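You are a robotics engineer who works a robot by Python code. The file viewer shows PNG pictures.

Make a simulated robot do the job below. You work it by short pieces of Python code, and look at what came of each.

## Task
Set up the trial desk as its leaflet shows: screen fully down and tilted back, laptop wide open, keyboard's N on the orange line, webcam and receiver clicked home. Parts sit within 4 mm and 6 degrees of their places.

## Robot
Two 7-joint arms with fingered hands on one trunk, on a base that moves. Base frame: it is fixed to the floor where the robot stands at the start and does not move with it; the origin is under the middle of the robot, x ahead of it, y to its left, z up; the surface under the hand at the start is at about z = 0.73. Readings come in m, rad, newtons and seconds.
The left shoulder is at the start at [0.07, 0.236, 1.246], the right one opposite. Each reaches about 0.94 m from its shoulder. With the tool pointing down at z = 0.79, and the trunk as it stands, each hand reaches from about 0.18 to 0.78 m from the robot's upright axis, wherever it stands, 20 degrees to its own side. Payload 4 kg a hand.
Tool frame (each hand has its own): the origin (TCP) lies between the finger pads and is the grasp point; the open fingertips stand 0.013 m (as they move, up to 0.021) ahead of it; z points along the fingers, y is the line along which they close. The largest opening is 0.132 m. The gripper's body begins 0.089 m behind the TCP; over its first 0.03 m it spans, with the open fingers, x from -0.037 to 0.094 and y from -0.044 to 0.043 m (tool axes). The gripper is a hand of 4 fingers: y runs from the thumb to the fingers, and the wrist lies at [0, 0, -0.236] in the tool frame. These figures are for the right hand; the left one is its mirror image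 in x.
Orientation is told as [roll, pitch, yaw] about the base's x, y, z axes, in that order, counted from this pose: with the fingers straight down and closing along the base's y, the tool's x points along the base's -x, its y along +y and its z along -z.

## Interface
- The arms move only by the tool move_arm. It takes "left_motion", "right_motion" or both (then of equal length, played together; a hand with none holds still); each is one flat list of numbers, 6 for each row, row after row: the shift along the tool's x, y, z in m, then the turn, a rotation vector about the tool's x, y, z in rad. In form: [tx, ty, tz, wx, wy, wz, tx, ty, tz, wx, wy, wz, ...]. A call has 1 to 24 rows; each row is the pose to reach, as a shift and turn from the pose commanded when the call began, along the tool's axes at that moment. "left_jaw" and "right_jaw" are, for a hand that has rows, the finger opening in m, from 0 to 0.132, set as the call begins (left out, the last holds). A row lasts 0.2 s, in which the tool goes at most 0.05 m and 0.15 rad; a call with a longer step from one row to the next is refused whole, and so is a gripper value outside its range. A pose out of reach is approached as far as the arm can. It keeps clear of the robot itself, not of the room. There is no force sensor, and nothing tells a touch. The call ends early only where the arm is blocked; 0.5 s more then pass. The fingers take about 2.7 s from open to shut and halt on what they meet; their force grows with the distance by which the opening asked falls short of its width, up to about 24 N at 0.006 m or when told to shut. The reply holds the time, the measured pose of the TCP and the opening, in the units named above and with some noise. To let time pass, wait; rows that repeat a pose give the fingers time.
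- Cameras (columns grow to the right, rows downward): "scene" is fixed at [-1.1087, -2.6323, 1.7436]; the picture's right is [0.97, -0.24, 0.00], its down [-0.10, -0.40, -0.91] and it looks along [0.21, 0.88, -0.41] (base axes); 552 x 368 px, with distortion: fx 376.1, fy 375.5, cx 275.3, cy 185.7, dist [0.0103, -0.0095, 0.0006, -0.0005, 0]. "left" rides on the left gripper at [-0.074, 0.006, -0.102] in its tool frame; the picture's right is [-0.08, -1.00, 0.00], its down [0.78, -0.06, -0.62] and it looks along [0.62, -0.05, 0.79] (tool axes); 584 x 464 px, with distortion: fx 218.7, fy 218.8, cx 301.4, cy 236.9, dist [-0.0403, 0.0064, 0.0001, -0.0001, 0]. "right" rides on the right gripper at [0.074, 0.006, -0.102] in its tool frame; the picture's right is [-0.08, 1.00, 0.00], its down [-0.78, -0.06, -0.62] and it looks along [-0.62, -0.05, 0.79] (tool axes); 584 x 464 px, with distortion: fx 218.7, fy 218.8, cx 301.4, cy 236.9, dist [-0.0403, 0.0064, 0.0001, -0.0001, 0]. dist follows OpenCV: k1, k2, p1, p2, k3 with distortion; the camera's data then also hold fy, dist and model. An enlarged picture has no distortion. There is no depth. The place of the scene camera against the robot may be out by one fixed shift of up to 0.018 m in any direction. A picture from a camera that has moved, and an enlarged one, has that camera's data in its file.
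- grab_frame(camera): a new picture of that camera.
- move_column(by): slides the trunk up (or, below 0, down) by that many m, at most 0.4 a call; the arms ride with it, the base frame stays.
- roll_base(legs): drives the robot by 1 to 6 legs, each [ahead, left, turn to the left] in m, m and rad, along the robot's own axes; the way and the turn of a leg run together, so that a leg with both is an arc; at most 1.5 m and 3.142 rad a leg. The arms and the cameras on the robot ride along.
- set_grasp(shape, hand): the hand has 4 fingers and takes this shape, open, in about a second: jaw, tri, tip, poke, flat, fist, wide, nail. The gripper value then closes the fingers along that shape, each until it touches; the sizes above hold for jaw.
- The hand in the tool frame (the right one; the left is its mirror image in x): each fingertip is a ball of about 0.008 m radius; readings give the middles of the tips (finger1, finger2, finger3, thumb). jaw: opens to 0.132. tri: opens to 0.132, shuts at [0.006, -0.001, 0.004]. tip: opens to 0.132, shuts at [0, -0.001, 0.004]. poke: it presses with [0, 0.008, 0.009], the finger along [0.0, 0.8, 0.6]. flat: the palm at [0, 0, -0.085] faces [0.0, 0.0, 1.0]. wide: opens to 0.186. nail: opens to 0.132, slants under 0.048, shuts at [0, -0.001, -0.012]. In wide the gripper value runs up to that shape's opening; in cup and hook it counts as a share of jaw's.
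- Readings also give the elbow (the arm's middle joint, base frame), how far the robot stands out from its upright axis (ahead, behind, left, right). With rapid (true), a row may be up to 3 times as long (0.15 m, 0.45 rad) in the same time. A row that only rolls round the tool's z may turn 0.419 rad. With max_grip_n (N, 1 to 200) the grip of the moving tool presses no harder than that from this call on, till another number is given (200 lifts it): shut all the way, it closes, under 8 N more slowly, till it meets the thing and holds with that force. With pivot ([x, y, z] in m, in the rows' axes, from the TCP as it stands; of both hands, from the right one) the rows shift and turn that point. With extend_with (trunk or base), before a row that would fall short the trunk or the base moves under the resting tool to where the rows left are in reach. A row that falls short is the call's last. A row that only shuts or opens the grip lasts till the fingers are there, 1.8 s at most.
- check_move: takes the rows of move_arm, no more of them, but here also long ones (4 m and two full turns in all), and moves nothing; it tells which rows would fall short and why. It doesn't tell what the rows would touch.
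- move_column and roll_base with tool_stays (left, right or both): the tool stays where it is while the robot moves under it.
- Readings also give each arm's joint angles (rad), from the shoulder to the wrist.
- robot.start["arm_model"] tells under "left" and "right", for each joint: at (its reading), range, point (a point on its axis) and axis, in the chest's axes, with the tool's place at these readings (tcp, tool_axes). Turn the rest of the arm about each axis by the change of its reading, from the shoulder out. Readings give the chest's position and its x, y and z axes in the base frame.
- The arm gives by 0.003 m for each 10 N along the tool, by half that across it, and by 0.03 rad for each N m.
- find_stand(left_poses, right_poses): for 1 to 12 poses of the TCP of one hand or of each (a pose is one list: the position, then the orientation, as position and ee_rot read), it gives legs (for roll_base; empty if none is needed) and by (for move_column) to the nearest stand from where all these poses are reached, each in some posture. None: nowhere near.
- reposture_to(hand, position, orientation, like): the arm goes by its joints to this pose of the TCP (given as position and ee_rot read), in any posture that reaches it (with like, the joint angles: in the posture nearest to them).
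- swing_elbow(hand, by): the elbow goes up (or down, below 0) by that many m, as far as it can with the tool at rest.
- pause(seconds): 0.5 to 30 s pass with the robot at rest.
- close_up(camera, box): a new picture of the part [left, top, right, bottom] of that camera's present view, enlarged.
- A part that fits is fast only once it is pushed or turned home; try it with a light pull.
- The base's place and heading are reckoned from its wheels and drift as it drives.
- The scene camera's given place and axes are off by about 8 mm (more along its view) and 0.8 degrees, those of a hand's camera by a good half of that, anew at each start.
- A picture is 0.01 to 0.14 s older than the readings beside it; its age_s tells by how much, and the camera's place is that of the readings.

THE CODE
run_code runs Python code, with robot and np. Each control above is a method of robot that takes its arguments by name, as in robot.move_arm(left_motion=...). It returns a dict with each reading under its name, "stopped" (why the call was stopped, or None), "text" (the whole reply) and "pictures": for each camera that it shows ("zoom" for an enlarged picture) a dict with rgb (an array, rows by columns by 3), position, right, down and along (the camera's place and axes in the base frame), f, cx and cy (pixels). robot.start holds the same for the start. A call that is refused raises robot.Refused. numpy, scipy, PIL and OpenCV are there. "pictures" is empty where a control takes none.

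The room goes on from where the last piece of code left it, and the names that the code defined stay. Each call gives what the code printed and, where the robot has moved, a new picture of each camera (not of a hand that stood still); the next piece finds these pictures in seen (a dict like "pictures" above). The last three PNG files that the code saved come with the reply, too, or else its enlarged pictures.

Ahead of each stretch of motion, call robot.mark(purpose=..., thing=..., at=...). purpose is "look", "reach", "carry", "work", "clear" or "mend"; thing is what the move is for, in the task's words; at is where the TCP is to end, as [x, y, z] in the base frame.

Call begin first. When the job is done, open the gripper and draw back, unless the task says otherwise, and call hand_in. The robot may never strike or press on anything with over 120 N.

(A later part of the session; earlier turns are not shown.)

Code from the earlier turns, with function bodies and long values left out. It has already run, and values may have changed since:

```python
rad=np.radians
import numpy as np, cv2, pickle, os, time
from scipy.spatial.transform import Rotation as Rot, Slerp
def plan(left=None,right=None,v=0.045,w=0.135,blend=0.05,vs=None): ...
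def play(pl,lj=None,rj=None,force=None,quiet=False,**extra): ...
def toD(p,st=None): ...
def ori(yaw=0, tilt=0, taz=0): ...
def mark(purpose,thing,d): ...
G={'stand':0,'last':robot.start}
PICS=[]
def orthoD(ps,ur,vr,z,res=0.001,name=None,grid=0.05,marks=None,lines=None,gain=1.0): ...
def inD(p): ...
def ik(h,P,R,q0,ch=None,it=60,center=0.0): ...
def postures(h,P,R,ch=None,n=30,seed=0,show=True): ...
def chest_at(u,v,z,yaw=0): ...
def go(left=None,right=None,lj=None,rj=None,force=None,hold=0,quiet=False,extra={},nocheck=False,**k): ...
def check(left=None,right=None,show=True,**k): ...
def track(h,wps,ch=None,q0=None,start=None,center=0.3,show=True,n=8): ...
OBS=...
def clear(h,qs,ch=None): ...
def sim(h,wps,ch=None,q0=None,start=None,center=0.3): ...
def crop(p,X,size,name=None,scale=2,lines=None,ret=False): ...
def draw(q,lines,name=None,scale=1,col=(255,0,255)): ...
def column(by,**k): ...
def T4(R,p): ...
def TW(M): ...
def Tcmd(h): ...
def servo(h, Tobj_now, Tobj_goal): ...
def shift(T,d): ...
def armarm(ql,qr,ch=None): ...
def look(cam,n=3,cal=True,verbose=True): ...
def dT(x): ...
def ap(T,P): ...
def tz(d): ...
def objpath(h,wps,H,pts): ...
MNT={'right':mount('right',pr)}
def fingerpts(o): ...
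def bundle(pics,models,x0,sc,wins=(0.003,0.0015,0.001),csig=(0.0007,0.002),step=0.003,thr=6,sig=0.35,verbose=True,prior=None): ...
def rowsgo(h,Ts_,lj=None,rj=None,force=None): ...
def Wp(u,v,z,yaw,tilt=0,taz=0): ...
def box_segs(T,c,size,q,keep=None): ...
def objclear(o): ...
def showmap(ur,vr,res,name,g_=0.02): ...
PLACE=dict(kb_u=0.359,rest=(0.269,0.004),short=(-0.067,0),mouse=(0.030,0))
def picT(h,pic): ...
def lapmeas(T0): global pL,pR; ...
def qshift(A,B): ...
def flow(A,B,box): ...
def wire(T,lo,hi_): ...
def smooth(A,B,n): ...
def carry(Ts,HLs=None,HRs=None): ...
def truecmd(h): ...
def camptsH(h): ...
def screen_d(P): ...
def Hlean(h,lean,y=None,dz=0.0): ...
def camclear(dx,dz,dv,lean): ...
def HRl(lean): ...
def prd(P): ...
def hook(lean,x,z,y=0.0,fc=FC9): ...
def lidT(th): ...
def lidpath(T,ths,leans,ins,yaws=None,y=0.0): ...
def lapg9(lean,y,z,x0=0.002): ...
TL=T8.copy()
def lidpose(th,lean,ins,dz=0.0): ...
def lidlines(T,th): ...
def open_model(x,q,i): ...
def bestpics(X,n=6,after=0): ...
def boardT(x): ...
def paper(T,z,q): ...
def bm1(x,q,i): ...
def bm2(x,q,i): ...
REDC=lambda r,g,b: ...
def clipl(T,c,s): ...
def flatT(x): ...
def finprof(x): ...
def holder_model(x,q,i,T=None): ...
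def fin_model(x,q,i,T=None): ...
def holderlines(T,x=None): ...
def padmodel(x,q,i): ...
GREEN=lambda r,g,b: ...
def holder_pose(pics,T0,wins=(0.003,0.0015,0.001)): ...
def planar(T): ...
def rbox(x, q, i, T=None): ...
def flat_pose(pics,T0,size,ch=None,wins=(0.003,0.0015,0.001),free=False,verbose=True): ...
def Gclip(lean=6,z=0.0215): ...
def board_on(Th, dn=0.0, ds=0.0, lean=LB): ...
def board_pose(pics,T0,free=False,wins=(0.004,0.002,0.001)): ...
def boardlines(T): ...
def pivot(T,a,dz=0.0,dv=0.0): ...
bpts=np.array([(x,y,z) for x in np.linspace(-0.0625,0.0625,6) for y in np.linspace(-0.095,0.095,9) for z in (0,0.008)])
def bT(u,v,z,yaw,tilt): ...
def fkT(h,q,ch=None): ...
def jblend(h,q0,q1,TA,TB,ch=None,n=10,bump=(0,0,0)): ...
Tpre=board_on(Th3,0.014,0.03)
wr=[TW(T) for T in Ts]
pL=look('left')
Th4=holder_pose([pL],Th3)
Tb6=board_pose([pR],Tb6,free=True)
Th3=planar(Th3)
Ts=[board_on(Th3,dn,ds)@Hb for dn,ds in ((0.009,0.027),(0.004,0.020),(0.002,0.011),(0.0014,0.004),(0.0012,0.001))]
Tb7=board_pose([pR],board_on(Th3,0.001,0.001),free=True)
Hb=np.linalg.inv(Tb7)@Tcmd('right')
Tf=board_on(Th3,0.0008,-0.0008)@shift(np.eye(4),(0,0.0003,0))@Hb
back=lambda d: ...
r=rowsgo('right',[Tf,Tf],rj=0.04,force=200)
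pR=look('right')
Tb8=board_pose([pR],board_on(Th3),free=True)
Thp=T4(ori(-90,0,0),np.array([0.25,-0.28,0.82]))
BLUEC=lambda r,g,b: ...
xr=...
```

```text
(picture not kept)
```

```python
def best(h,T,ch,ref=None):
    o=[]; rs=np.random.RandomState(0)
    seeds=[np.array(s,float) for s in ([1.1,0.8,-1.7,1.8,-1.0,-0.4,0.5],[1.1,0.8,-1.7,1.8,-1.0,-0.4,-1.2],[1.1,0.8,-1.7,1.8,-1.0,-0.4,2.2],[1.4,1.2,-1.7,2.2,-0.8,0.2,-2.3],[0.7,1.3,-1.3,2.2,-1.0,-0.5,1.5])]
    for s in seeds:
        q,e,pts,mg=ik(h,*TW(T),s,ch,it=120,center=0.25)
        if e<0.001: o.append((round(float(mg),2),np.round(q,2).tolist(),np.round(toD(pts[3]),2).tolist()))
    return max(o) if o else None
def Tp(u,v,z,yaw,tilt=0,taz=0): return T4(ori(yaw,tilt,taz),np.array([u,v,z]))
for cz_ in (1.22,1.30):
    for (bu,bv) in ((0.012,0.063),(0.02,-0.19)):
        ch=chest_at(bu,bv,cz_); print('chest',cz_,'base',bu,bv)
        L=[('right','pad -90',Tp(0.235,-0.277,0.745,-90)),('right','pad -90 up',Tp(0.27,-0.277,0.80,-90)),('right','pad 90',Tp(0.245,-0.277,0.745,90)),('right','mouse place',Tp(0.364,-0.28,0.77,0))]
        if bv>0: L+=[('left','rest',Tp(0.269,0.004,0.745,90)),('left','rest up',Tp(0.28,0.004,0.80,90)),('left','kb place',Tp(0.359,0.004,0.745,90)),('left','kb pick',Tp(0.535,0.647,0.745,180)),('left','short pick',Tp(0.411,0.47,0.745,90)),('left','recv',Tp(0.326,0.68,0.735,90))]
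        else: L+=[('left','short place',Tp(0.267,-0.2815,0.75,90)),('right','mouse',Tp(0.73,-0.585,0.77,15)),('right','mouse tilt',Tp(0.73,-0.585,0.77,15,15,15))]
        for h,nm,T in L: print('   ',nm,best(h,T,ch))
```

```text
chest 1.22 base 0.012 0.063
    pad -90 (0.1, [0.53, 1.47, -1.26, 2.41, -1.11, -0.59, 2.36], [0.12, -0.52, 1.17])
    pad -90 up (0.04, [1.0, 1.46, -1.47, 2.47, -1.31, -0.4, 2.53], [0.14, -0.52, 1.19])
    pad 90 (0.12, [0.91, 1.45, -1.63, 2.4, -1.09, -0.56, -0.77], [0.13, -0.51, 1.17])
    mouse place (0.22, [1.26, 1.26, -1.72, 2.16, -1.25, -0.32, 0.85], [0.21, -0.49, 1.18])
    rest (0.26, [1.43, -0.13, -2.03, 1.96, -1.21, -0.29, 0.5], [0.41, 0.22, 1.16])
    rest up (0.26, [1.63, -0.14, -1.99, 2.06, -1.16, -0.14, 0.58], [0.42, 0.22, 1.23])
    kb place (0.28, [1.45, -0.04, -1.99, 1.77, -1.18, -0.19, 0.22], [0.42, 0.26, 1.17])
    kb pick (0.29, [1.31, 1.01, -1.74, 0.91, -1.18, 0.13, -0.06], [0.28, 0.58, 1.16])
    short pick (0.31, [1.24, 1.27, -1.71, 1.89, -1.16, -0.23, -1.0], [0.2, 0.62, 1.17])
    recv (0.51, [0.61, 1.6, -1.23, 1.6, -0.95, 0.01, -1.57], [0.1, 0.65, 1.21])
chest 1.22 base 0.02 -0.19
    pad -90 (0.15, [1.44, 0.18, -2.19, 2.36, -1.18, -0.54, -2.6], [0.43, -0.46, 1.16])
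    pad -90 up (0.09, [1.64, 0.23, -2.12, 2.43, -1.15, -0.34, -2.61], [0.43, -0.48, 1.23])
    pad 90 (0.17, [1.41, 0.23, -2.15, 2.34, -1.21, -0.53, 0.49], [0.42, -0.48, 1.15])
    mouse place (0.27, [1.52, 0.4, -2.02, 2.14, -1.19, -0.28, 1.69], [0.42, -0.54, 1.19])
    short place (0.17, [1.43, -0.23, -2.01, 1.89, -1.22, -0.25, 0.54], [0.41, -0.06, 1.16])
    mouse None
    mouse tilt (0.44, [1.35, 0.62, -1.68, 0.74, -1.02, 0.08, -0.11], [0.38, -0.6, 1.15])
chest 1.3 base 0.012 0.063
    pad -90 (0.32, [0.52, 1.35, -1.46, 2.2, -0.84, -0.66, 2.14], [0.13, -0.51, 1.21])
    pad -90 up (0.23, [0.61, 1.37, -1.31, 2.28, -1.11, -0.56, 2.32], [0.14, -0.51, 1.22])
    pad 90 (0.33, [0.7, 1.34, -1.64, 2.18, -0.84, -0.64, -0.97], [0.15, -0.5, 1.21])
    mouse place (0.38, [0.99, 1.18, -1.63, 1.98, -1.08, -0.42, 0.69], [0.21, -0.48, 1.21])
    rest (0.23, [1.14, -0.06, -2.01, 1.75, -1.24, -0.49, 0.25], [0.39, 0.25, 1.15])
    rest up (0.25, [1.35, -0.1, -2.03, 1.88, -1.22, -0.34, 0.4], [0.41, 0.23, 1.21])
    kb place (0.26, [1.18, -0.01, -1.94, 1.56, -1.2, -0.38, -0.01], [0.4, 0.27, 1.16])
    kb pick (0.42, [1.13, 0.85, -1.72, 0.62, -1.05, 0.2, -0.15], [0.31, 0.54, 1.19])
    short pick (0.48, [1.03, 1.17, -1.67, 1.71, -0.99, -0.28, -1.11], [0.22, 0.61, 1.21])
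    recv (0.7, [0.83, 1.45, -1.64, 1.42, -0.77, 0.03, -1.58], [0.13, 0.64, 1.25])
chest 1.3 base 0.02 -0.19
    pad -90 (0.12, [1.22, 0.25, -2.24, 2.14, -1.08, -0.67, -2.88], [0.4, -0.49, 1.17])
    pad -90 up (0.19, [1.4, 0.27, -2.18, 2.23, -1.12, -0.52, -2.81], [0.42, -0.49, 1.23])
    pad 90 (0.24, [1.09, 0.36, -2.05, 2.11, -1.23, -0.72, 0.16], [0.38, -0.52, 1.13])
    mouse place (0.28, [1.24, 0.43, -1.95, 1.94, -1.19, -0.46, 1.48], [0.39, -0.54, 1.18])
    short place (0.2, [1.13, -0.16, -2.0, 1.68, -1.26, -0.46, 0.29], [0.39, -0.04, 1.15])
    mouse None
    mouse tilt (0.34, [1.23, 0.42, -1.82, 0.38, -0.86, 0.27, -0.15], [0.39, -0.54, 1.18])
at 499 s; pictures: none, as the robot has not moved
```

```python
OBS['board']=ap(Tb8,bpts)
Thp=Tp(0.325,-0.285,0.805,-90); b_=best('right',Thp,None); print(b_)
T1_=back(0.045); q1,e,_,mg=ik('right',*TW(T1_),np.array(G['last']['right_joint angles']),None,center=0.1); print(q1,mg)
Ts=jblend('right',q1,np.array(b_[1]),T1_,Thp,None,8,(-0.06,-0.02,0.01))
wr=[TW(T1_)]+[TW(T) for T in Ts]; print(np.round([T[:3,3] for T in Ts],3))
o=track('right',wr); clear('right',[x[0] for x in o]); Qs=np.array([x[0] for x in o]); print('   ',Qs.min(0).round(2),Qs.max(0).round(2))
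P=objpath('right',wr,np.eye(4),np.r_[fingerpts(0.10),camptsH('right')]); print(objclear(P[2:]),P[:,:,2].min(),len(P))
REST=np.array([0.0537,0.297,0.0165])
Tr0=flat_pose([pL],flatT(xr),REST,BLUEC); crop(pL,(0.43,0.232,0.74),0.4,'a.png',1000,lines=wire(Tr0,(-REST[0]/2,-REST[1]/2,0),(REST[0]/2,REST[1]/2,REST[2])))
check(right=wr)
```

```text
(0.14, [1.23, 1.39, -1.62, 2.33, -1.33, -0.31, 2.48], [0.17, -0.51, 1.19])
[ 0.946   0.5149 -1.6519  2.2392 -0.7748 -1.7866  2.4143] 0.22048841961159948
[[ 0.464 -0.021  0.85 ]
 [ 0.444 -0.064  0.833]
 [ 0.423 -0.108  0.818]
 [ 0.403 -0.153  0.806]
 [ 0.383 -0.195  0.798]
 [ 0.364 -0.232  0.795]
 [ 0.345 -0.263  0.797]
 [ 0.325 -0.285  0.805]]
  worst 0.0315 minmargin 0.00 [-0.28 -0.25  0.49  2.39 -0.18 -2.01 -0.4 ] elbow [ 0.02 -0.1   0.89] j5 [ 0.24 -0.24  0.98]
  clearance {'leaflet': (0.119, 'upper'), 'holder': (0.11, 'cam'), 'board': (0.09, 'cam'), 'desk': (0.098, 'upper')}
    [-0.52 -0.25 -1.9   2.11 -1.24 -2.01 -0.63] [ 1.16  1.08  0.49  2.48  0.75 -1.29  2.58]
{'screen': 0.144, 'column': 0.248, 'leaflet': 0.179, 'laptop': 0.268, 'numpad': 0.097, 'holder': 0.066, 'board': 0.05} 0.7694761465957076 12
  pose [0.4301 0.2323 0.7299] [ 0.01 -0.01  1.34]
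check(12 rows): ['every row is in reach']
at 499 s; pictures: scene, a.png
```

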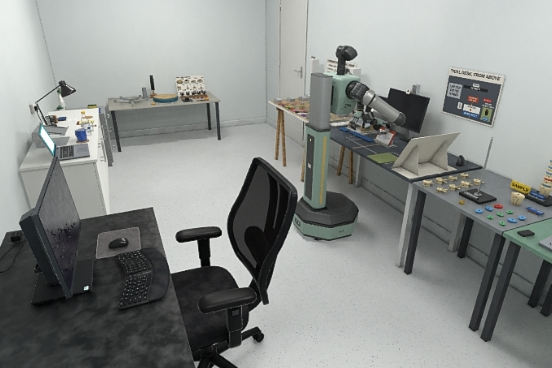

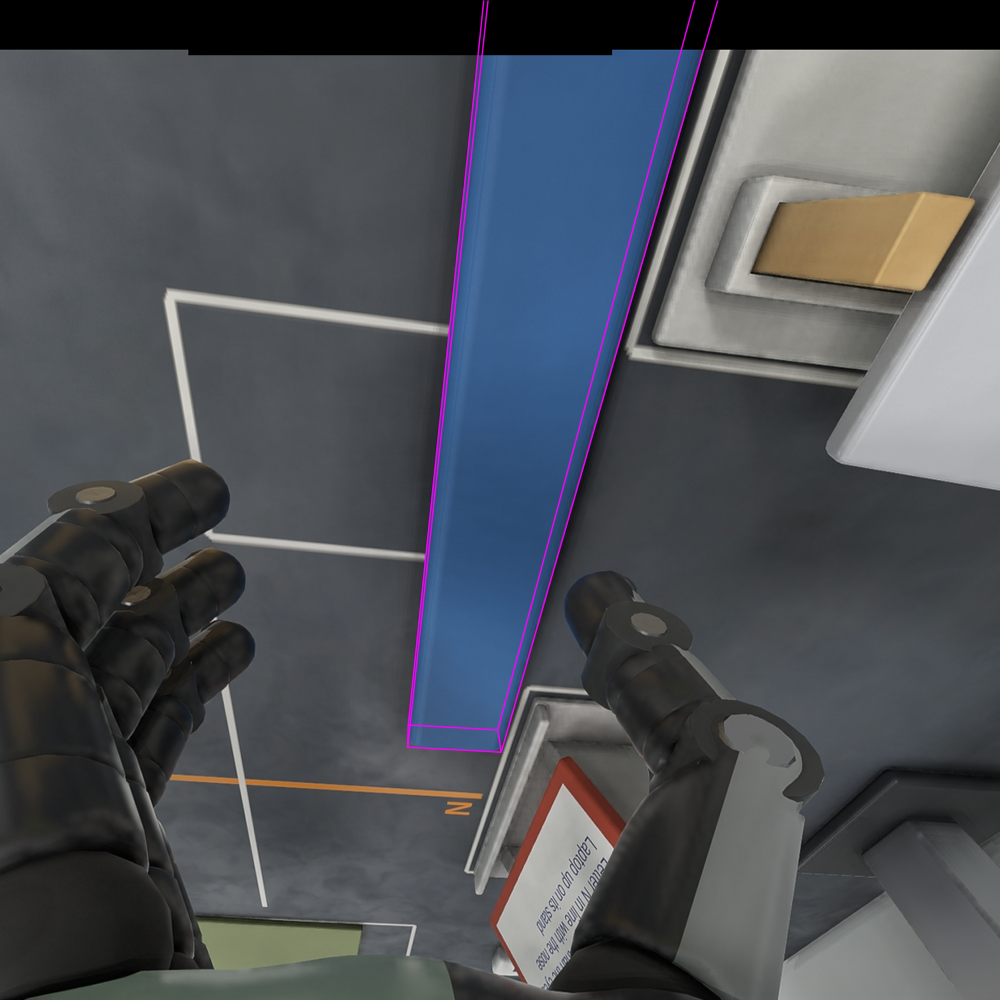

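```python
Thp=Tp(0.43,-0.28,0.80,-88); b_=best('right',Thp,None); print(b_)
for bump in ((-0.03,-0.02,0.02),(-0.015,-0.03,0.03)):
    Ts=jblend('right',q1,np.array(b_[1]),T1_,Thp,None,8,bump)
    wr=[TW(T1_)]+[TW(T) for T in Ts]
    o=track('right',wr); clear('right',[x[0] for x in o]); Qs=np.array([x[0] for x in o]); print('   ',Qs.min(0).round(2),Qs.max(0).round(2))
    P=objpath('right',wr,np.eye(4),np.r_[fingerpts(0.04),camptsH('right')]); print(objclear(P[2:]),P[:,:,2].min(),len(P))
```

```text
(0.17, [1.44, 1.15, -1.77, 2.01, -1.3, -0.19, 2.37], [0.25, -0.48, 1.19])
  worst 0.0337 minmargin 0.00 [-0.05 -0.09  0.36  2.11 -0.15 -2.01 -0.28] elbow [ 0.09 -0.15  0.88] j5 [ 0.34 -0.25  0.97]
  clearance {'holder': (0.11, 'cam'), 'board': (0.09, 'cam'), 'desk': (0.091, 'upper')}
    [-0.22 -0.09 -1.9   2.11 -0.82 -2.01 -0.47] [ 1.16  0.9   0.36  2.31  0.39 -1.34  2.58]
{'screen': 0.132, 'column': 0.242, 'leaflet': 0.183, 'laptop': 0.252, 'numpad': 0.053, 'holder': 0.034, 'board': 0.02} 0.7819420411995123 12
  worst 0.0345 minmargin 0.00 [-0.04 -0.11  0.38  2.11 -0.19 -2.01 -0.26] elbow [ 0.1  -0.15  0.88] j5 [ 0.34 -0.25  0.97]
  clearance {'holder': (0.108, 'cam'), 'board': (0.089, 'cam'), 'desk': (0.091, 'upper')}
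    [-0.18 -0.11 -1.9   2.11 -0.86 -2.01 -0.49] [ 1.16  0.89  0.38  2.3   0.4  -1.33  2.58]
{'screen': 0.119, 'column': 0.233, 'leaflet': 0.183, 'laptop': 0.254, 'numpad': 0.053, 'holder': 0.041, 'board': 0.012} 0.7892203487741742 12
at 499 s; pictures: none, as the robot has not moved
```

```python
for mid in ([Tp(0.47,-0.07,0.89,-80,45,35),Tp(0.46,-0.18,0.86,-80,25,65)],[Tp(0.47,-0.06,0.89,-75,48,40),Tp(0.46,-0.17,0.87,-75,30,80)],[Tp(0.47,-0.07,0.90,-88,42,25),Tp(0.46,-0.18,0.87,-88,20,55)]):
    wr=[TW(T1_)]+[TW(T) for T in mid]+[TW(Thp)]
    o=track('right',wr); clear('right',[x[0] for x in o]); Qs=np.array([x[0] for x in o]); print('   ',Qs.min(0).round(2),Qs.max(0).round(2))
    P=objpath('right',wr,np.eye(4),np.r_[fingerpts(0.04),camptsH('right')]); print(objclear(P[2:]),P[:,:,2].min(),len(P))
```

```text
worst 0.0000 minmargin 0.06 [ 1.41  1.16 -1.74  2.01 -1.31 -0.19  2.36] elbow [ 0.25 -0.48  1.19] j5 [ 0.44 -0.29  1.11]
  clearance {'holder': (0.11, 'cam'), 'board': (0.09, 'cam')}
    [ 1.    0.47 -2.14  2.01 -1.31 -1.76  2.04] [ 1.47  1.27 -1.24  2.45 -0.21 -0.07  2.58]
{'screen': 0.141, 'column': 0.249, 'leaflet': 0.183, 'laptop': 0.265, 'numpad': 0.053, 'holder': 0.076, 'board': 0.053} 0.795 14
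  worst 0.0001 minmargin 0.00 [ 1.41  1.16 -1.74  2.01 -1.31 -0.19  2.36] elbow [ 0.25 -0.48  1.19] j5 [ 0.44 -0.29  1.11]
  clearance {'holder': (0.11, 'cam'), 'board': (0.09, 'cam')}
    [ 1.03  0.47 -2.57  2.01 -1.31 -1.76  1.79] [ 1.75  1.28 -1.26  2.44  0.22  0.12  2.59]
{'screen': 0.136, 'column': 0.248, 'leaflet': 0.183, 'laptop': 0.262, 'numpad': 0.053, 'holder': 0.077, 'board': 0.052} 0.795 16
  worst 0.0463 minmargin 0.00 [-0.05 -0.05  0.33  2.11 -0.08 -2.01 -0.3 ] elbow [ 0.09 -0.16  0.87] j5 [ 0.34 -0.25  0.98]
  clearance {'holder': (0.11, 'cam'), 'board': (0.09, 'cam'), 'desk': (0.09, 'upper')}
    [-0.34 -0.4  -1.9   2.11 -0.82 -2.01 -0.55] [ 1.16  0.86  0.37  2.48  0.82 -1.34  2.58]
{'screen': 0.144, 'column': 0.25, 'leaflet': 0.183, 'laptop': 0.265, 'numpad': 0.053, 'holder': 0.078, 'board': 0.055} 0.795 13
at 499 s; pictures: none, as the robot has not moved
```

```python
wr=[TW(T1_),TW(Tp(0.483,-0.075,0.895,-80,43,37)),TW(Tp(0.475,-0.18,0.86,-80,24,65)),TW(Thp)]
o=track('right',wr); P=objpath('right',wr,np.eye(4),np.r_[fingerpts(0.04),camptsH('right')]); print(objclear(P[2:]))
plr=plan(right=wr)['right']
c_=Tcmd('left')[:3,3]-picT('left',pL)[:3,3]; print(c_)
Hr=T4(ori(90,0,0),np.array([-0.001,0,0.0145]))
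Tg=shift(planar(Tr0)@Hr,c_*0.7)
n=len(plr); pll=[TW(T) for T in smooth(Tcmd('left'),shift(Tg,(0,0,0.035)),n-5)+smooth(shift(Tg,(0,0,0.035)),Tg,5)]
mark('reach','wrist rest',Tg[:3,3])
r=play({'left':pll,'right':plr},lj=0.078); print(r['stopped'])
r=rowsgo('left',[Tg]*5,lj=0.03,force=15); print(r['left_fingertips'])
pL=look('left'); pR=look('right')
Tr1=flat_pose([pL],Tr0,REST,BLUEC)
```

```text
worst 0.0000 minmargin 0.09 [ 1.41  1.15 -1.74  2.01 -1.31 -0.19  2.36] elbow [ 0.25 -0.48  1.19] j5 [ 0.44 -0.29  1.11]
{'screen': 0.127, 'column': 0.244, 'leaflet': 0.183, 'laptop': 0.263, 'numpad': 0.053, 'holder': 0.074, 'board': 0.049}
[ 0.0008 -0.0002  0.0001]
left t=502.8 desk=[0.4294 0.232  0.7453] err_mm=[-0.2 -0.1  0.2] err_mrad=[2. 1. 5.] grip=0.0768 j=[ 1.56  0.6  -2.12  1.98 -1.05 -0.23 -0.22] elbow=[0.39 0.47 1.2 ]
right t=502.8 desk=[ 0.4285 -0.2795  0.7994] err_mm=[-1.6  0.1 -0.6] err_mrad=[4. 2. 2.] grip=0.0406 j=[ 1.73  1.11 -2.15  2.05 -1.14 -0.13  2.42] elbow=[ 0.26 -0.47  1.23]
None
left t=504.8 desk=[0.4295 0.2318 0.7454] err_mm=[-0.1 -0.3  0.3] err_mrad=[0. 2. 5.] grip=0.0509 j=[ 1.56  0.6  -2.12  1.98 -1.05 -0.22 -0.22] elbow=[0.38 0.47 1.2 ]
[[-0.0233, 0.0332, 0.0052], [0.0008, 0.0329, 0.0051], [0.0226, 0.031, 0.0052], [-0.0001, -0.0357, 0.0031]]
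pic 182 left n 31 ['holdu0', 'holdv1', 'numu0', 'numv1', 'orange', 'standu0', 'standv0'] e [ 0.3 -0.9 -0.8 -0.7  0.8  0.8] stand [243.1   0.8  11.2] z 0.7310
pic 183 right n 16 ['padu1', 'padv0', 'padv1'] e [ 0.3 -0.8 -0.6 -0.1 -0.2 -0.8] stand [243.2   0.8  11.2] z 0.7310
  pose [0.4302 0.2286 0.729 ] [ 0.03 -0.03  1.4 ]
at 505 s; pictures: scene, right, left, z.png
```

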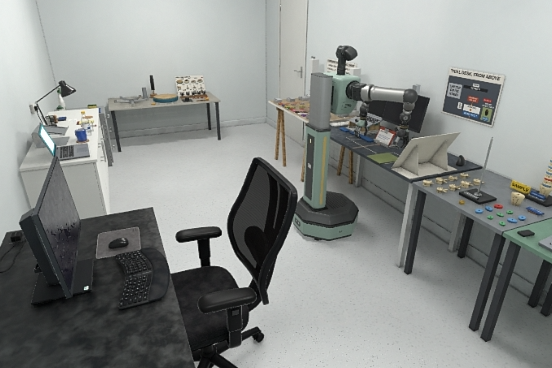

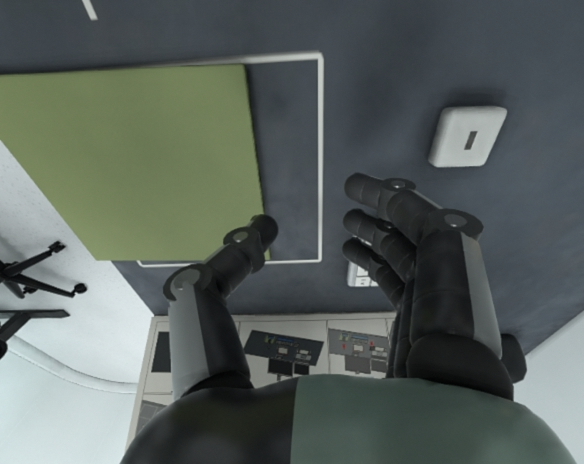

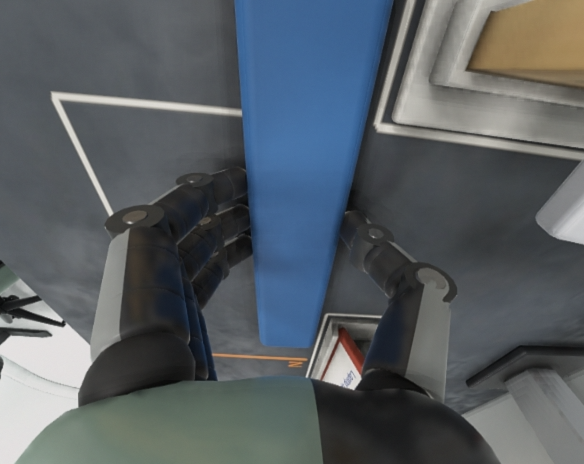

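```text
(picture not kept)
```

```python
print(PLACE)
showmap((0.20,0.60),(-0.40,0.32),0.0004,'a.png')
orthoD([PICS[163]],(0.26,0.48),(-0.16,0.20),0.731,0.0003,'b.png',0.02,gain=1.2)
```

```text
{'kb_u': 0.359, 'rest': (0.269, 0.004), 'short': (-0.067, 0), 'mouse': (0.03, 0)}
at 505 s; pictures: a.png, b.png
```

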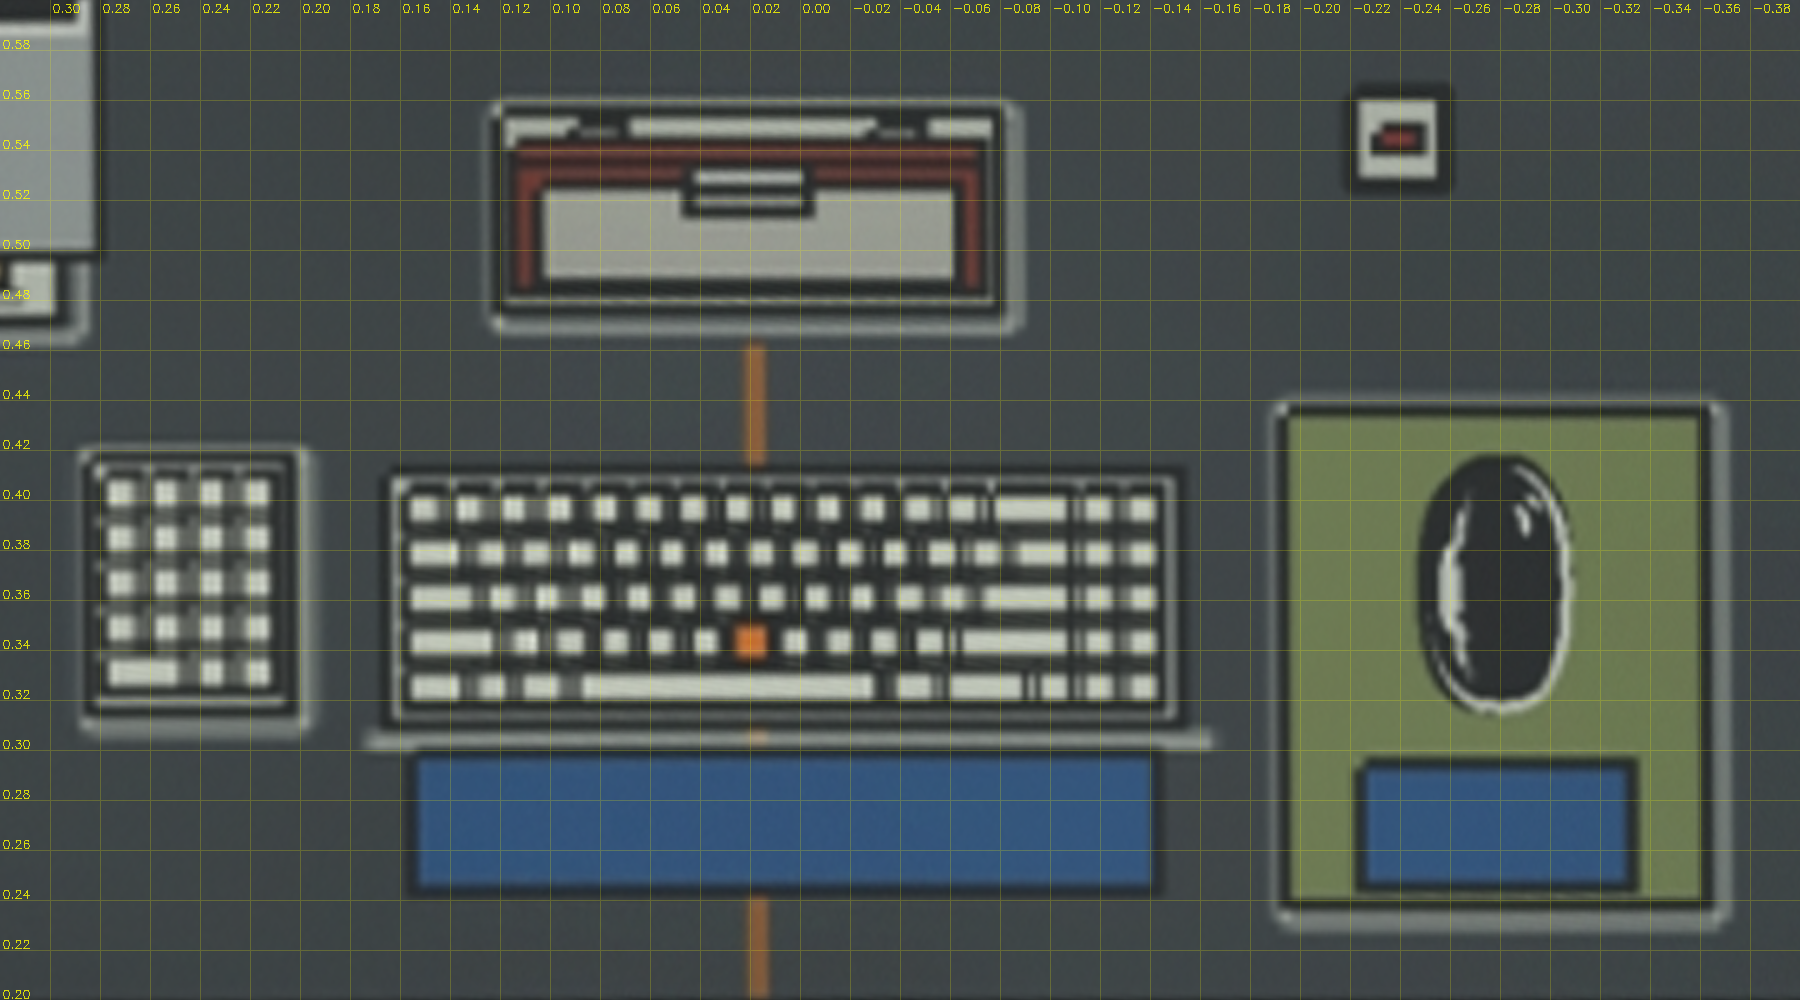

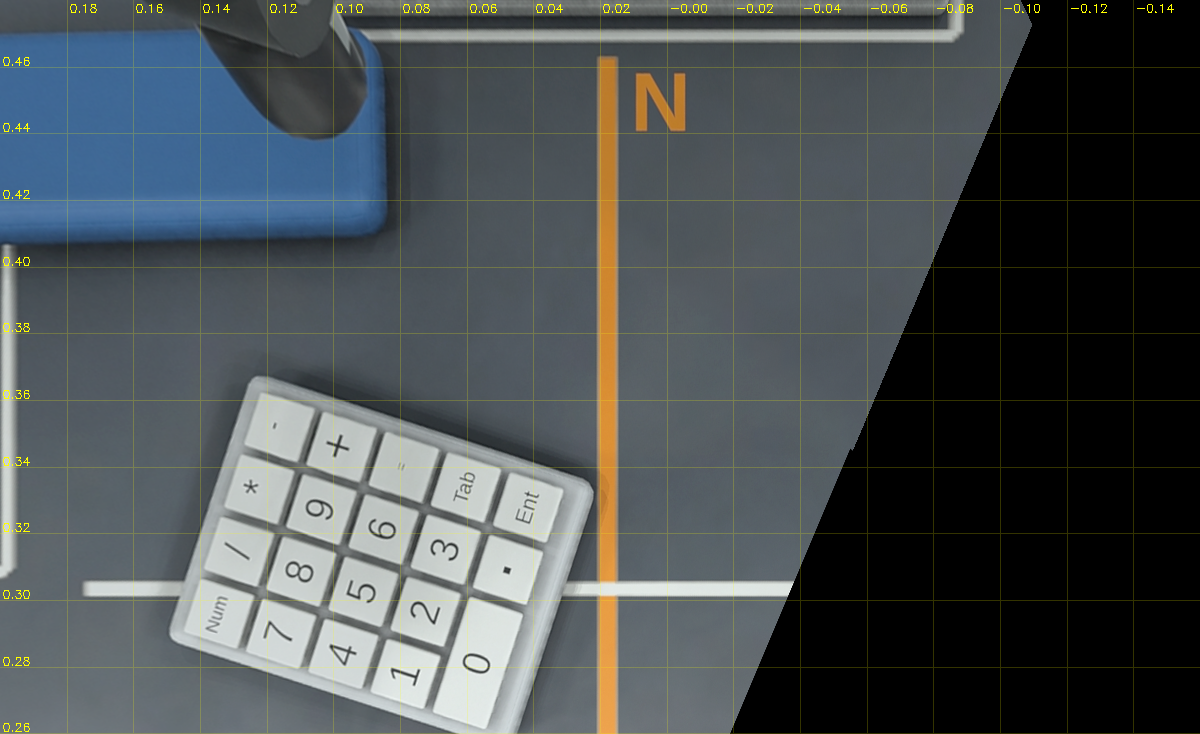

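```python
def rest_v(p,T0):   # position of both ends
    return flat_pose([p],T0,REST,BLUEC)
Tr1=Tr0.copy(); Tr1=planar(Tr1)
Hrest=np.linalg.inv(Tr1)@Tcmd('left')
mark('carry','wrist rest',(0.235,0.0045,0.745))
r=column(0.07)
Trs=flatT([0.235,0.0045,0])
wl=[TW(shift(flatT([0.30,0.12,0.01]),(0,0,0.045))@Hrest),TW(shift(Trs,(0,0,0.012))@Hrest)]
ql=sim('left',wl); print(armarm(ql,np.array(G['last']['right_joint angles'])))
r=go(left=wl,v=0.04); pL=look('left'); pR=look('right')
Tr2=flat_pose([pL,pR],shift(Trs,(0,0,0.012)),REST,BLUEC,free=True)
draw(inD(pL),wire(Tr2,(-REST[0]/2,-REST[1]/2,0),(REST[0]/2,REST[1]/2,REST[2])),'a.png');
```

```text
left t=506.2 desk=[0.4291 0.2317 0.8132] err_mm=[-0.2 -0.6 -1.9] err_mrad=[1. 2. 5.] grip=0.0510 j=[ 1.55  0.6  -2.13  1.98 -1.05 -0.23 -0.22] elbow=[0.39 0.47 1.27]
right t=506.2 desk=[ 0.4282 -0.2791  0.8709] err_mm=[-1.7  0.3  0.9] err_mrad=[4. 2. 2.] grip=0.0406 j=[ 1.73  1.11 -2.16  2.04 -1.13 -0.13  2.41] elbow=[ 0.26 -0.47  1.31]
chest z 1.295
  worst 0.0000 minmargin 0.21 [ 1.19 -0.13 -2.06  1.86 -1.26 -0.49  0.45] elbow [0.39 0.22 1.15] j5 [ 0.27 -0.01  1.06]
  clearance {'laptop': (0.111, 'hand'), 'desk': (0.108, 'hand')}
(0.201, 'fore', 'cam')
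left t=508.7 desk=[0.2346 0.0028 0.7558] err_mm=[ 0.7 -1.6 -1.3] err_mrad=[-1. -2. -1.] grip=0.0507 j=[ 1.21 -0.15 -2.09  1.87 -1.23 -0.48  0.47] elbow=[0.39 0.22 1.16]
pic 184 left n 21 ['holdu0', 'kb', 'orange'] e [-0.1 -0.5  0.1  0.7  0.1  0.3] stand [243.2   0.7  11.2] z 0.7310
pic 185 right n 18 ['padu1', 'padv0', 'padv1'] e [ 0.1  0.5 -0.2 -1.1  0.3  0.2] stand [243.4   0.9  11.1] z 0.7310
  pose [0.2359 0.0972 0.7408] [0.79 0.1  0.  ]
at 509 s; pictures: scene, right, left, z.png, a.png
```

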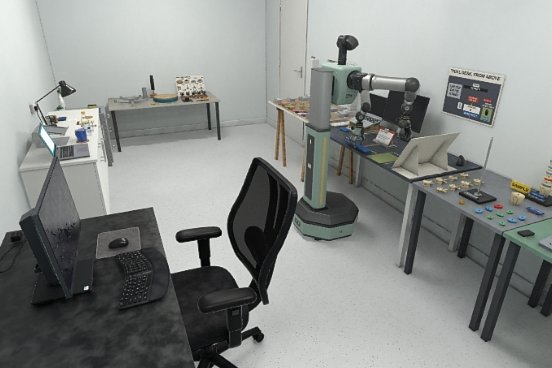

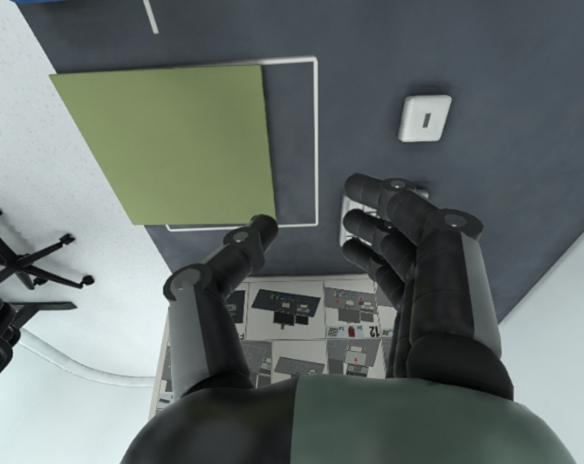

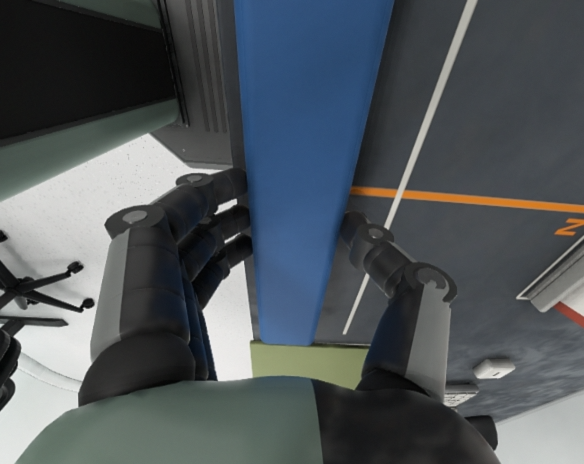

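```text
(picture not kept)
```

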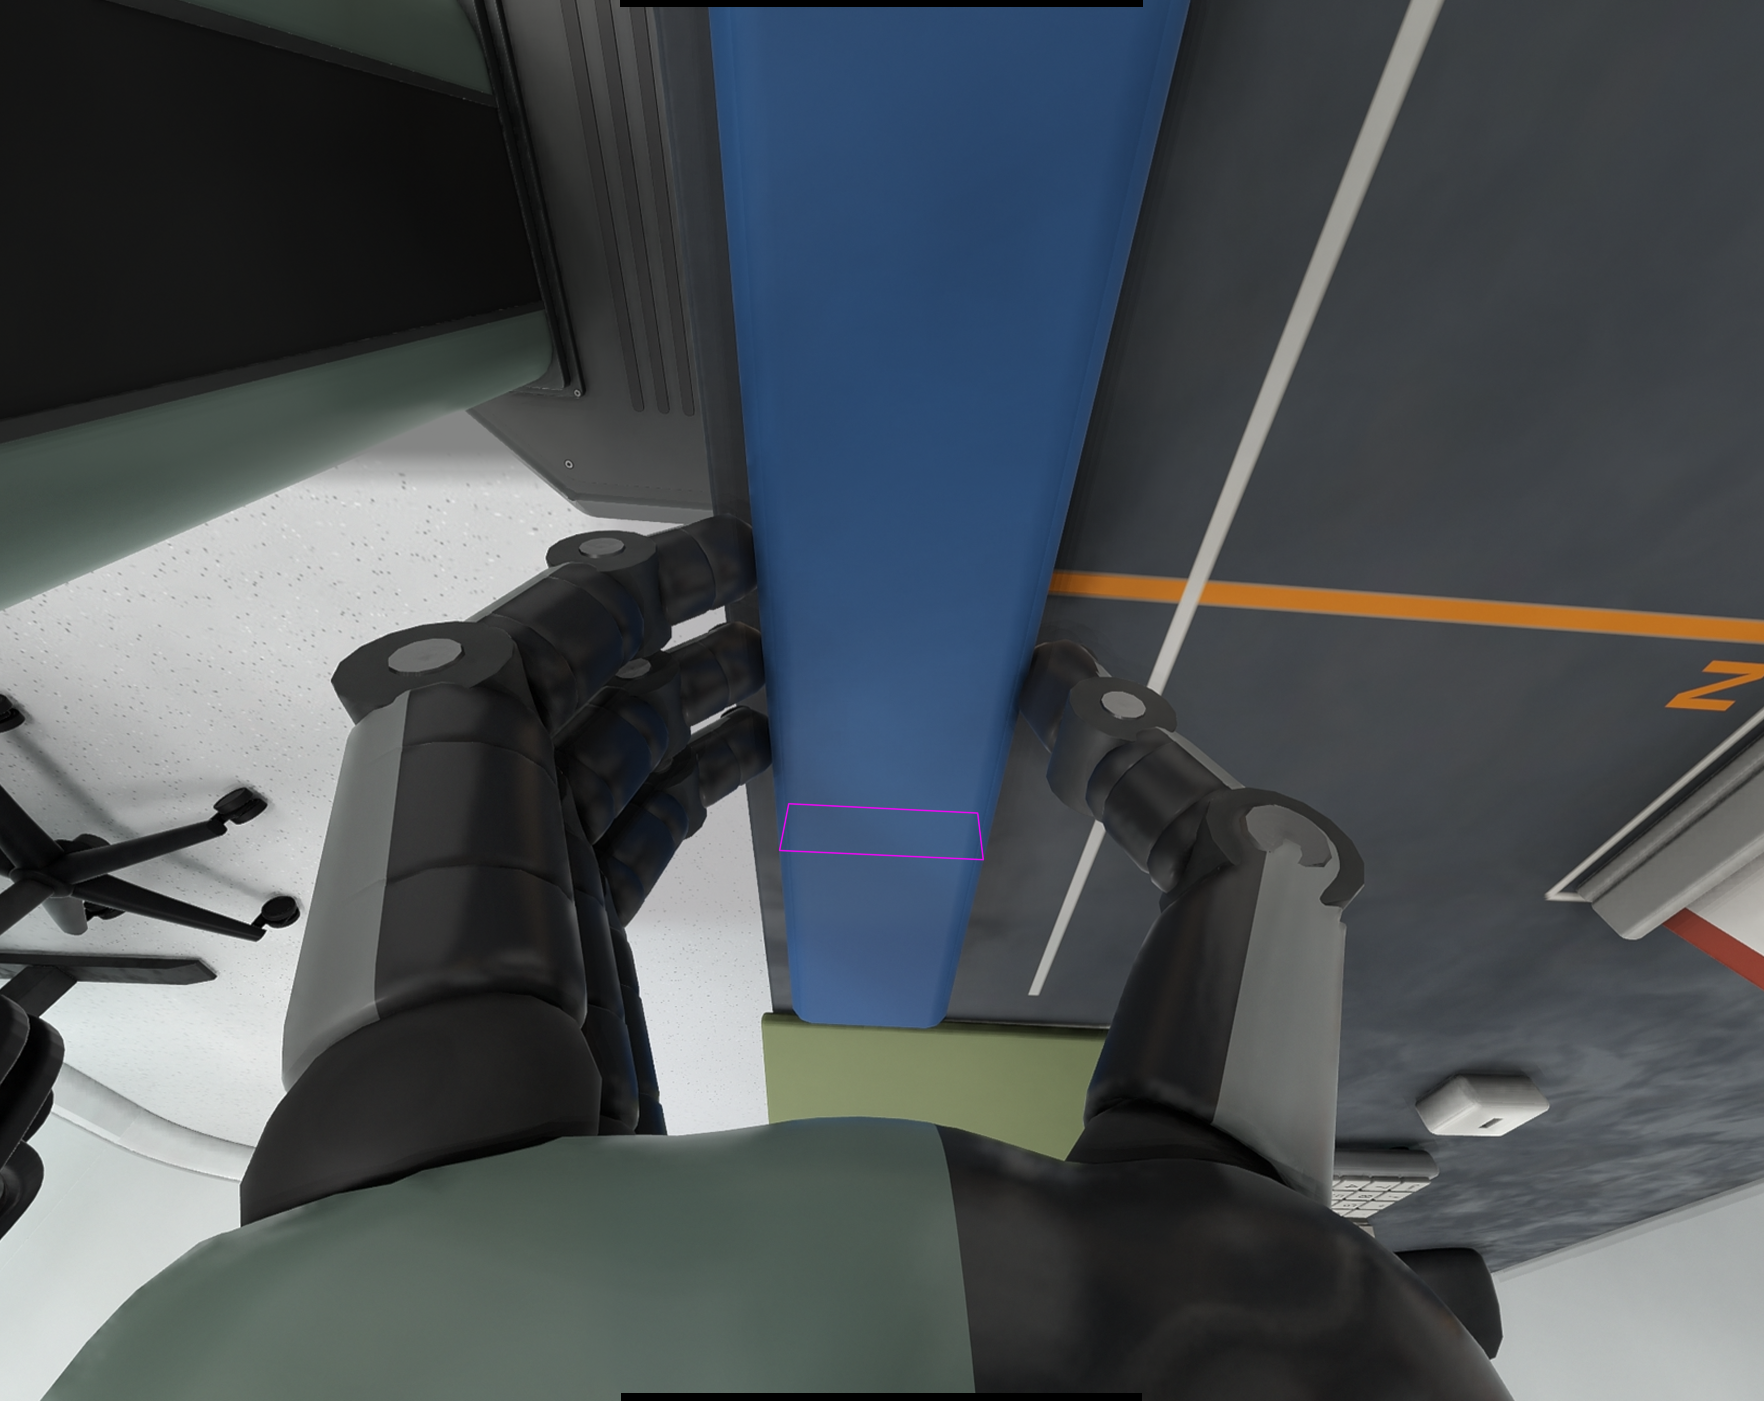

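```python
def rr_segs(T,size,r,q):
    out=[]; inner=np.array(size)-2*r; C=ap(T,np.array([0,0,size[2]/2]))
    for A,B,s in box_segs(T,(0,0,size[2]/2),np.maximum(inner,1e-4),q):
        if np.linalg.norm(B-A)<0.015: continue
        n=np.cross(A-q['position'],B-q['position']); n/=np.linalg.norm(n)
        if n@((A+B)/2-C)<0: n=-n
        out.append((A+r*n,B+r*n,s))
    return out
def rr(x,q,i): return rr_segs(flatT(x),x[3:6],x[6],q)
ids=[157,162,163,165,166,167,176,182]
xr2,E=bundle([PICS[i] for i in ids],[(rr,BLUEC)],[0.43,0.2335,0.023,0.055,0.30,0.018,0.005],[0.001,0.001,0.005,0.001,0.001,0.001,0.001],wins=(0.004,0.002,0.001))
def rr_pose(pics,T0,size,r,ch=None,wins=(0.003,0.0015,0.001),free=False,csig=(0.0002,0.0005)):
    pr=(lambda x:np.r_[x[:3]/0.004,x[3:]/0.03]) if free else (lambda x:np.r_[x[:2]/0.01,x[2]/0.0004,x[3:5]/0.002,x[5]/0.1])
    x,E=bundle(pics,[(lambda x,q,i:rr_segs(T0@dT(x),size,r,q),ch)],np.zeros(6),[0.001]*3+[0.005]*3,wins=wins,csig=csig,prior=pr,verbose=False)
    T=T0@dT(x); print('  pose',np.round(T[:3,3],4),np.round(np.degrees(Rot.from_matrix(T[:3,:3]).as_euler('xyz')),2)); return T
REST=xr2[3:6]; RRr=xr2[6]
Hm_=np.linalg.inv(picT('left',PICS[182]))@flatT(xr2); Tr2=picT('left',pL)@Hm_; print(np.round(Tr2[:3,3],4))
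Tr2=rr_pose([pL,pR],Tr2,REST,RRr,BLUEC,free=True)
```

```text
x [0.4306, 0.2317, 0.02302, 0.05589, 0.30011, 0.01819, 0.00905]
 sd [0.00033, 0.00038, 0.00082, 0.00011, 0.00058, 0.00087, 0.00013]
 cams [[0.0, -0.1, 0.0, -0.2, -0.1, 0.3], [-0.0, -0.4, 0.3, -0.1, -0.2, 0.1], [-0.0, -0.2, -0.3, 0.2, 0.5, 0.1], [-0.5, -0.0, 0.1, -0.4, 0.1, 1.2], [0.1, -0.2, -0.4, -0.0, 0.4, -0.0], [0.0, 0.3, -0.5, -0.0, 0.5, 0.8], [-0.0, 0.2, -0.3, 0.1, -0.0, -0.1], [0.5, 0.4, -0.3, 0.0, 0.0, -1.4]] n 999 med 0.08
[0.2363 0.0036 0.7416]
  pose [0.236  0.0036 0.7416] [ 0.75 -0.31 -0.01]
at 509 s; pictures: none, as the robot has not moved
```

```python
def toolpt(h,uv,xpl):
    m=MNT[h]; pts=cv2.undistortPoints(np.array([[uv]],float),np.array([[218.7,0,301.4],[0,218.8,236.9],[0,0,1]]),np.array([-0.0403,0.0064,0.0001,-0.0001,0]))[0,0]
    d=pts[0]*m['right']+pts[1]*m['down']+m['along']; t=(xpl-m['position'][0])/d[0]; return m['position']+t*d
for nm,uv in (('0.105 dip',(454,186)),('0.105 pip',(494,228)),('0.045 dip',(402,185)),('0.045 pip',(459,221)),('0.09 dip',(443,185)),('0.09 pip',(489,226))): print(nm,np.round(toolpt('right',uv,0.033),4))
for nm,uv in (('0.105 th ip',(194,243)),('0.105 th mcp',(160,293)),('0.045 th ip',(237,237)),('0.045 th mcp',(182,283))): print(nm,np.round(toolpt('right',uv,0.011),4))
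KB=np.array([0.10,0.316,0.014])
def kbT(x): return flatT(x)
xk,E=bundle([PICS[i] for i in (148,150,154,156,164,146,142)],[(rr,None)],[0.536,0.647,rad(90),0.10,0.316,0.014,0.003],[0.001,0.001,0.005,0.001,0.001,0.001,0.001],wins=(0.004,0.002,0.001))
orthoD([PICS[154]],(0.36,0.72),(0.56,0.72),0.748,0.0003,'a.png',0.02,gain=1.1,lines=[ap(flatT(xk),np.array([(-1,-1,0),(1,-1,0),(1,1,0),(-1,1,0),(-1,-1,0)])*xk[3:6]/2)]);
```

```text
0.105 dip [ 0.033   0.063  -0.0196]
0.105 pip [ 0.033   0.0593 -0.0501]
0.045 dip [ 0.033   0.042  -0.0155]
0.045 pip [ 0.033   0.0508 -0.0451]
0.09 dip [ 0.033   0.059  -0.0181]
0.09 pip [ 0.033   0.0585 -0.0489]
0.105 th ip [ 0.011  -0.0606 -0.0196]
0.105 th mcp [ 0.011  -0.0626 -0.0512]
0.045 th ip [ 0.011  -0.0384 -0.0168]
0.045 th mcp [ 0.011  -0.0552 -0.0464]
 x [0.53851, 0.64587, 1.5694, 0.10278, 0.32051, 0.0171, 0.0085]
 sd [0.00036, 0.00034, 0.00082, 0.0003, 0.00063, 0.00097, 0.00103]
 cams [[0.3, 0.2, -0.1, 0.4, -0.9, 0.6], [0.2, -0.0, -0.7, 0.7, -0.3, -0.1], [0.2, 0.2, -0.4, 1.0, -1.0, -0.2], [-0.1, -0.0, -0.3, -0.3, -0.2, -0.5], [-0.9, -0.2, 0.0, 0.1, -1.0, 0.1], [0.0, -0.1, -0.3, -0.3, -0.3, 0.2], [0.2, -0.1, 0.1, -0.1, -0.4, 0.2]] n 954 med 0.04
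at 509 s; pictures: a.png
```

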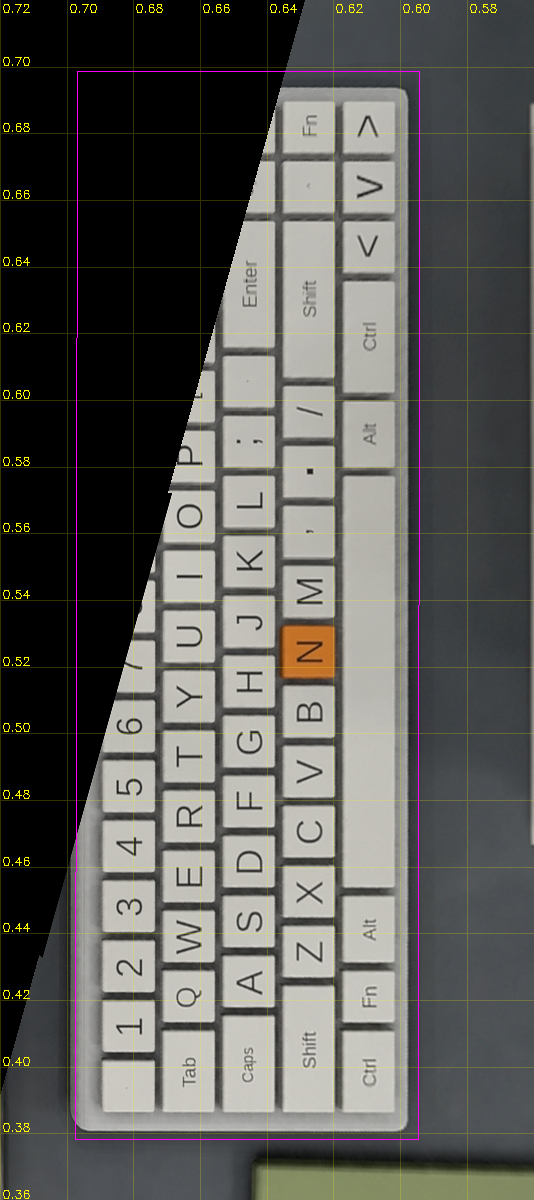

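```python
Tn=shift(servo('left',planar(Tr2),flatT([0.235,0.0050,0])),(0,0,-0.0112))
r=rowsgo('left',smooth(Tcmd('left'),Tn,3))
mark('clear','wrist rest',shift(Tn,(0,0,0.05))[:3,3])
r=rowsgo('left',[Tn]*2,lj=0.078,force=200)
Tk0=flatT(xk); Hk=T4(ori(90,0,0),np.array([0.0,0,0.0135]))
Tg=Tk0@Hk; print(np.round(Tg,3))
wl=[TW(shift(Tn,(0.004,0.005,0.05))),Wp(0.33,0.33,0.84,125),Wp(0.46,0.645,0.83,172),TW(shift(Tg,(-0.012,0.004,0.06)))]
ql=sim('left',wl); P=objpath('left',wl,np.eye(4),np.r_[fingerpts(0.118),camptsH('left')]); print(objclear(P),len(P))
pll=plan(left=wl)['left']
mark('reach','keyboard',Tg[:3,3])
r=play({'left':pll[:2]}); pL=look('left'); Tr3=rr_pose([pL],flatT([0.235,0.005,0]),REST,RRr,BLUEC)
```

```text
left t=509.5 desk=[0.2325 0.0047 0.7446] err_mm=[-0.5 -1.4 -1.3] err_mrad=[-4. -2. -1.] grip=0.0507 j=[ 1.19 -0.14 -2.11  1.85 -1.21 -0.5   0.44] elbow=[0.39 0.22 1.15]
left t=511.7 desk=[0.2327 0.0049 0.7444] err_mm=[-0.4 -1.2 -1.5] err_mrad=[-3. -3. -1.] grip=0.0793 j=[ 1.19 -0.14 -2.11  1.85 -1.21 -0.5   0.44] elbow=[0.39 0.22 1.15]
[[ 1.    -0.001  0.     0.539]
 [-0.001 -1.     0.     0.646]
 [ 0.     0.    -1.     0.744]
 [ 0.     0.     0.     1.   ]]
  worst 0.0000 minmargin 0.17 [ 1.22  1.04 -1.64  0.93 -1.17  0.08 -0.09] elbow [0.27 0.58 1.22] j5 [0.53 0.64 1.12]
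  clearance {'laptop': (0.099, 'hand'), 'desk': (0.097, 'cam')}
{'screen': 0.269, 'column': 0.413, 'leaflet': 0.461, 'laptop': 0.022, 'numpad': 0.372, 'holder': 0.152, 'board': 0.162} 20
left t=512.7 desk=[0.2382 0.0159 0.7859] err_mm=[-0.1  0.5 -1.1] err_mrad=[-3. -3. -1.] grip=0.0793 j=[ 1.31 -0.13 -2.07  1.99 -1.25 -0.43  0.55] elbow=[0.41 0.22 1.19]
pic 186 left n 27 ['holdu0', 'kb', 'orange'] e [-0.9 -1.1  1.4 -0.   0.6  0.8] stand [243.3   0.9  11.1] z 0.7310
  pose [0.2345 0.0038 0.7305] [ 0.07 -0.01  0.01]
at 513 s; pictures: scene, left, z.png
```

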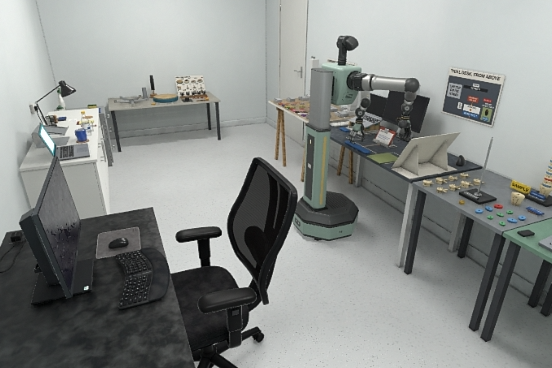

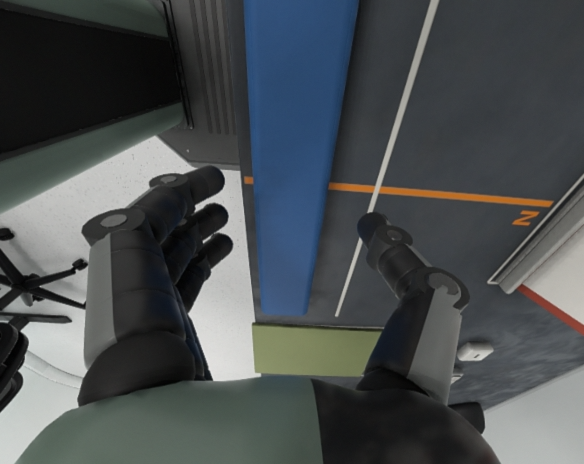

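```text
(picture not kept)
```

```python
r=play({'left':pll[2:]},lj=0.118); pL=look('left')
KB=xk[3:6]; KBr=xk[6]
Tk1=rr_pose([pL],Tk0,KB,KBr)
print(np.round(ap(picT('left',pL),np.array(pL['tips'])),4))
crop(pL,(0.54,0.62,0.76),0.36,'a.png',1100,lines=wire(Tk1,(-KB[0]/2,-KB[1]/2,0),(KB[0]/2,KB[1]/2,0.014))+lidlines(TL,115));
```

```text
left t=517.4 desk=[0.5275 0.6504 0.8038] err_mm=[ 0.9  0.7 -0.2] err_mrad=[-0.  1. -2.] grip=0.1174 j=[ 1.46  1.04 -2.07  1.04 -1.01  0.24  0.08] elbow=[0.28 0.59 1.25]
pic 187 left n 9 ['standu0', 'standv1'] e [ 0.2  0.1 -1.1 -0.2  0.1 -0.1] stand [243.3   0.9  11. ] z 0.7310
  pose [0.5378 0.6454 0.7304] [-0.04 -0.01 89.92]
[[0.504  0.5839 0.7988]
 [0.5272 0.583  0.7993]
 [0.5507 0.5838 0.7996]
 [0.5282 0.7208 0.8002]]
at 517 s; pictures: scene, left, z.png, a.png
```

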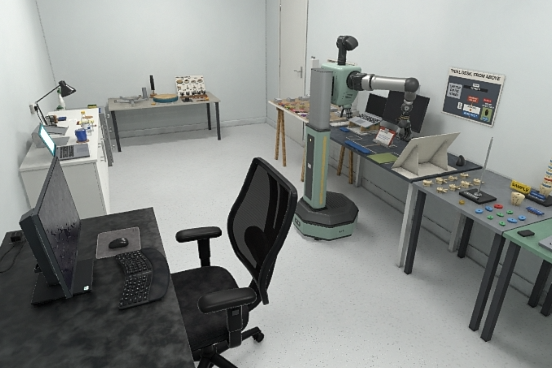

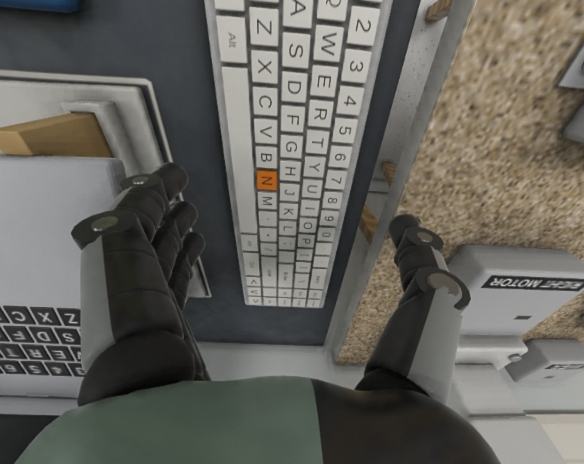

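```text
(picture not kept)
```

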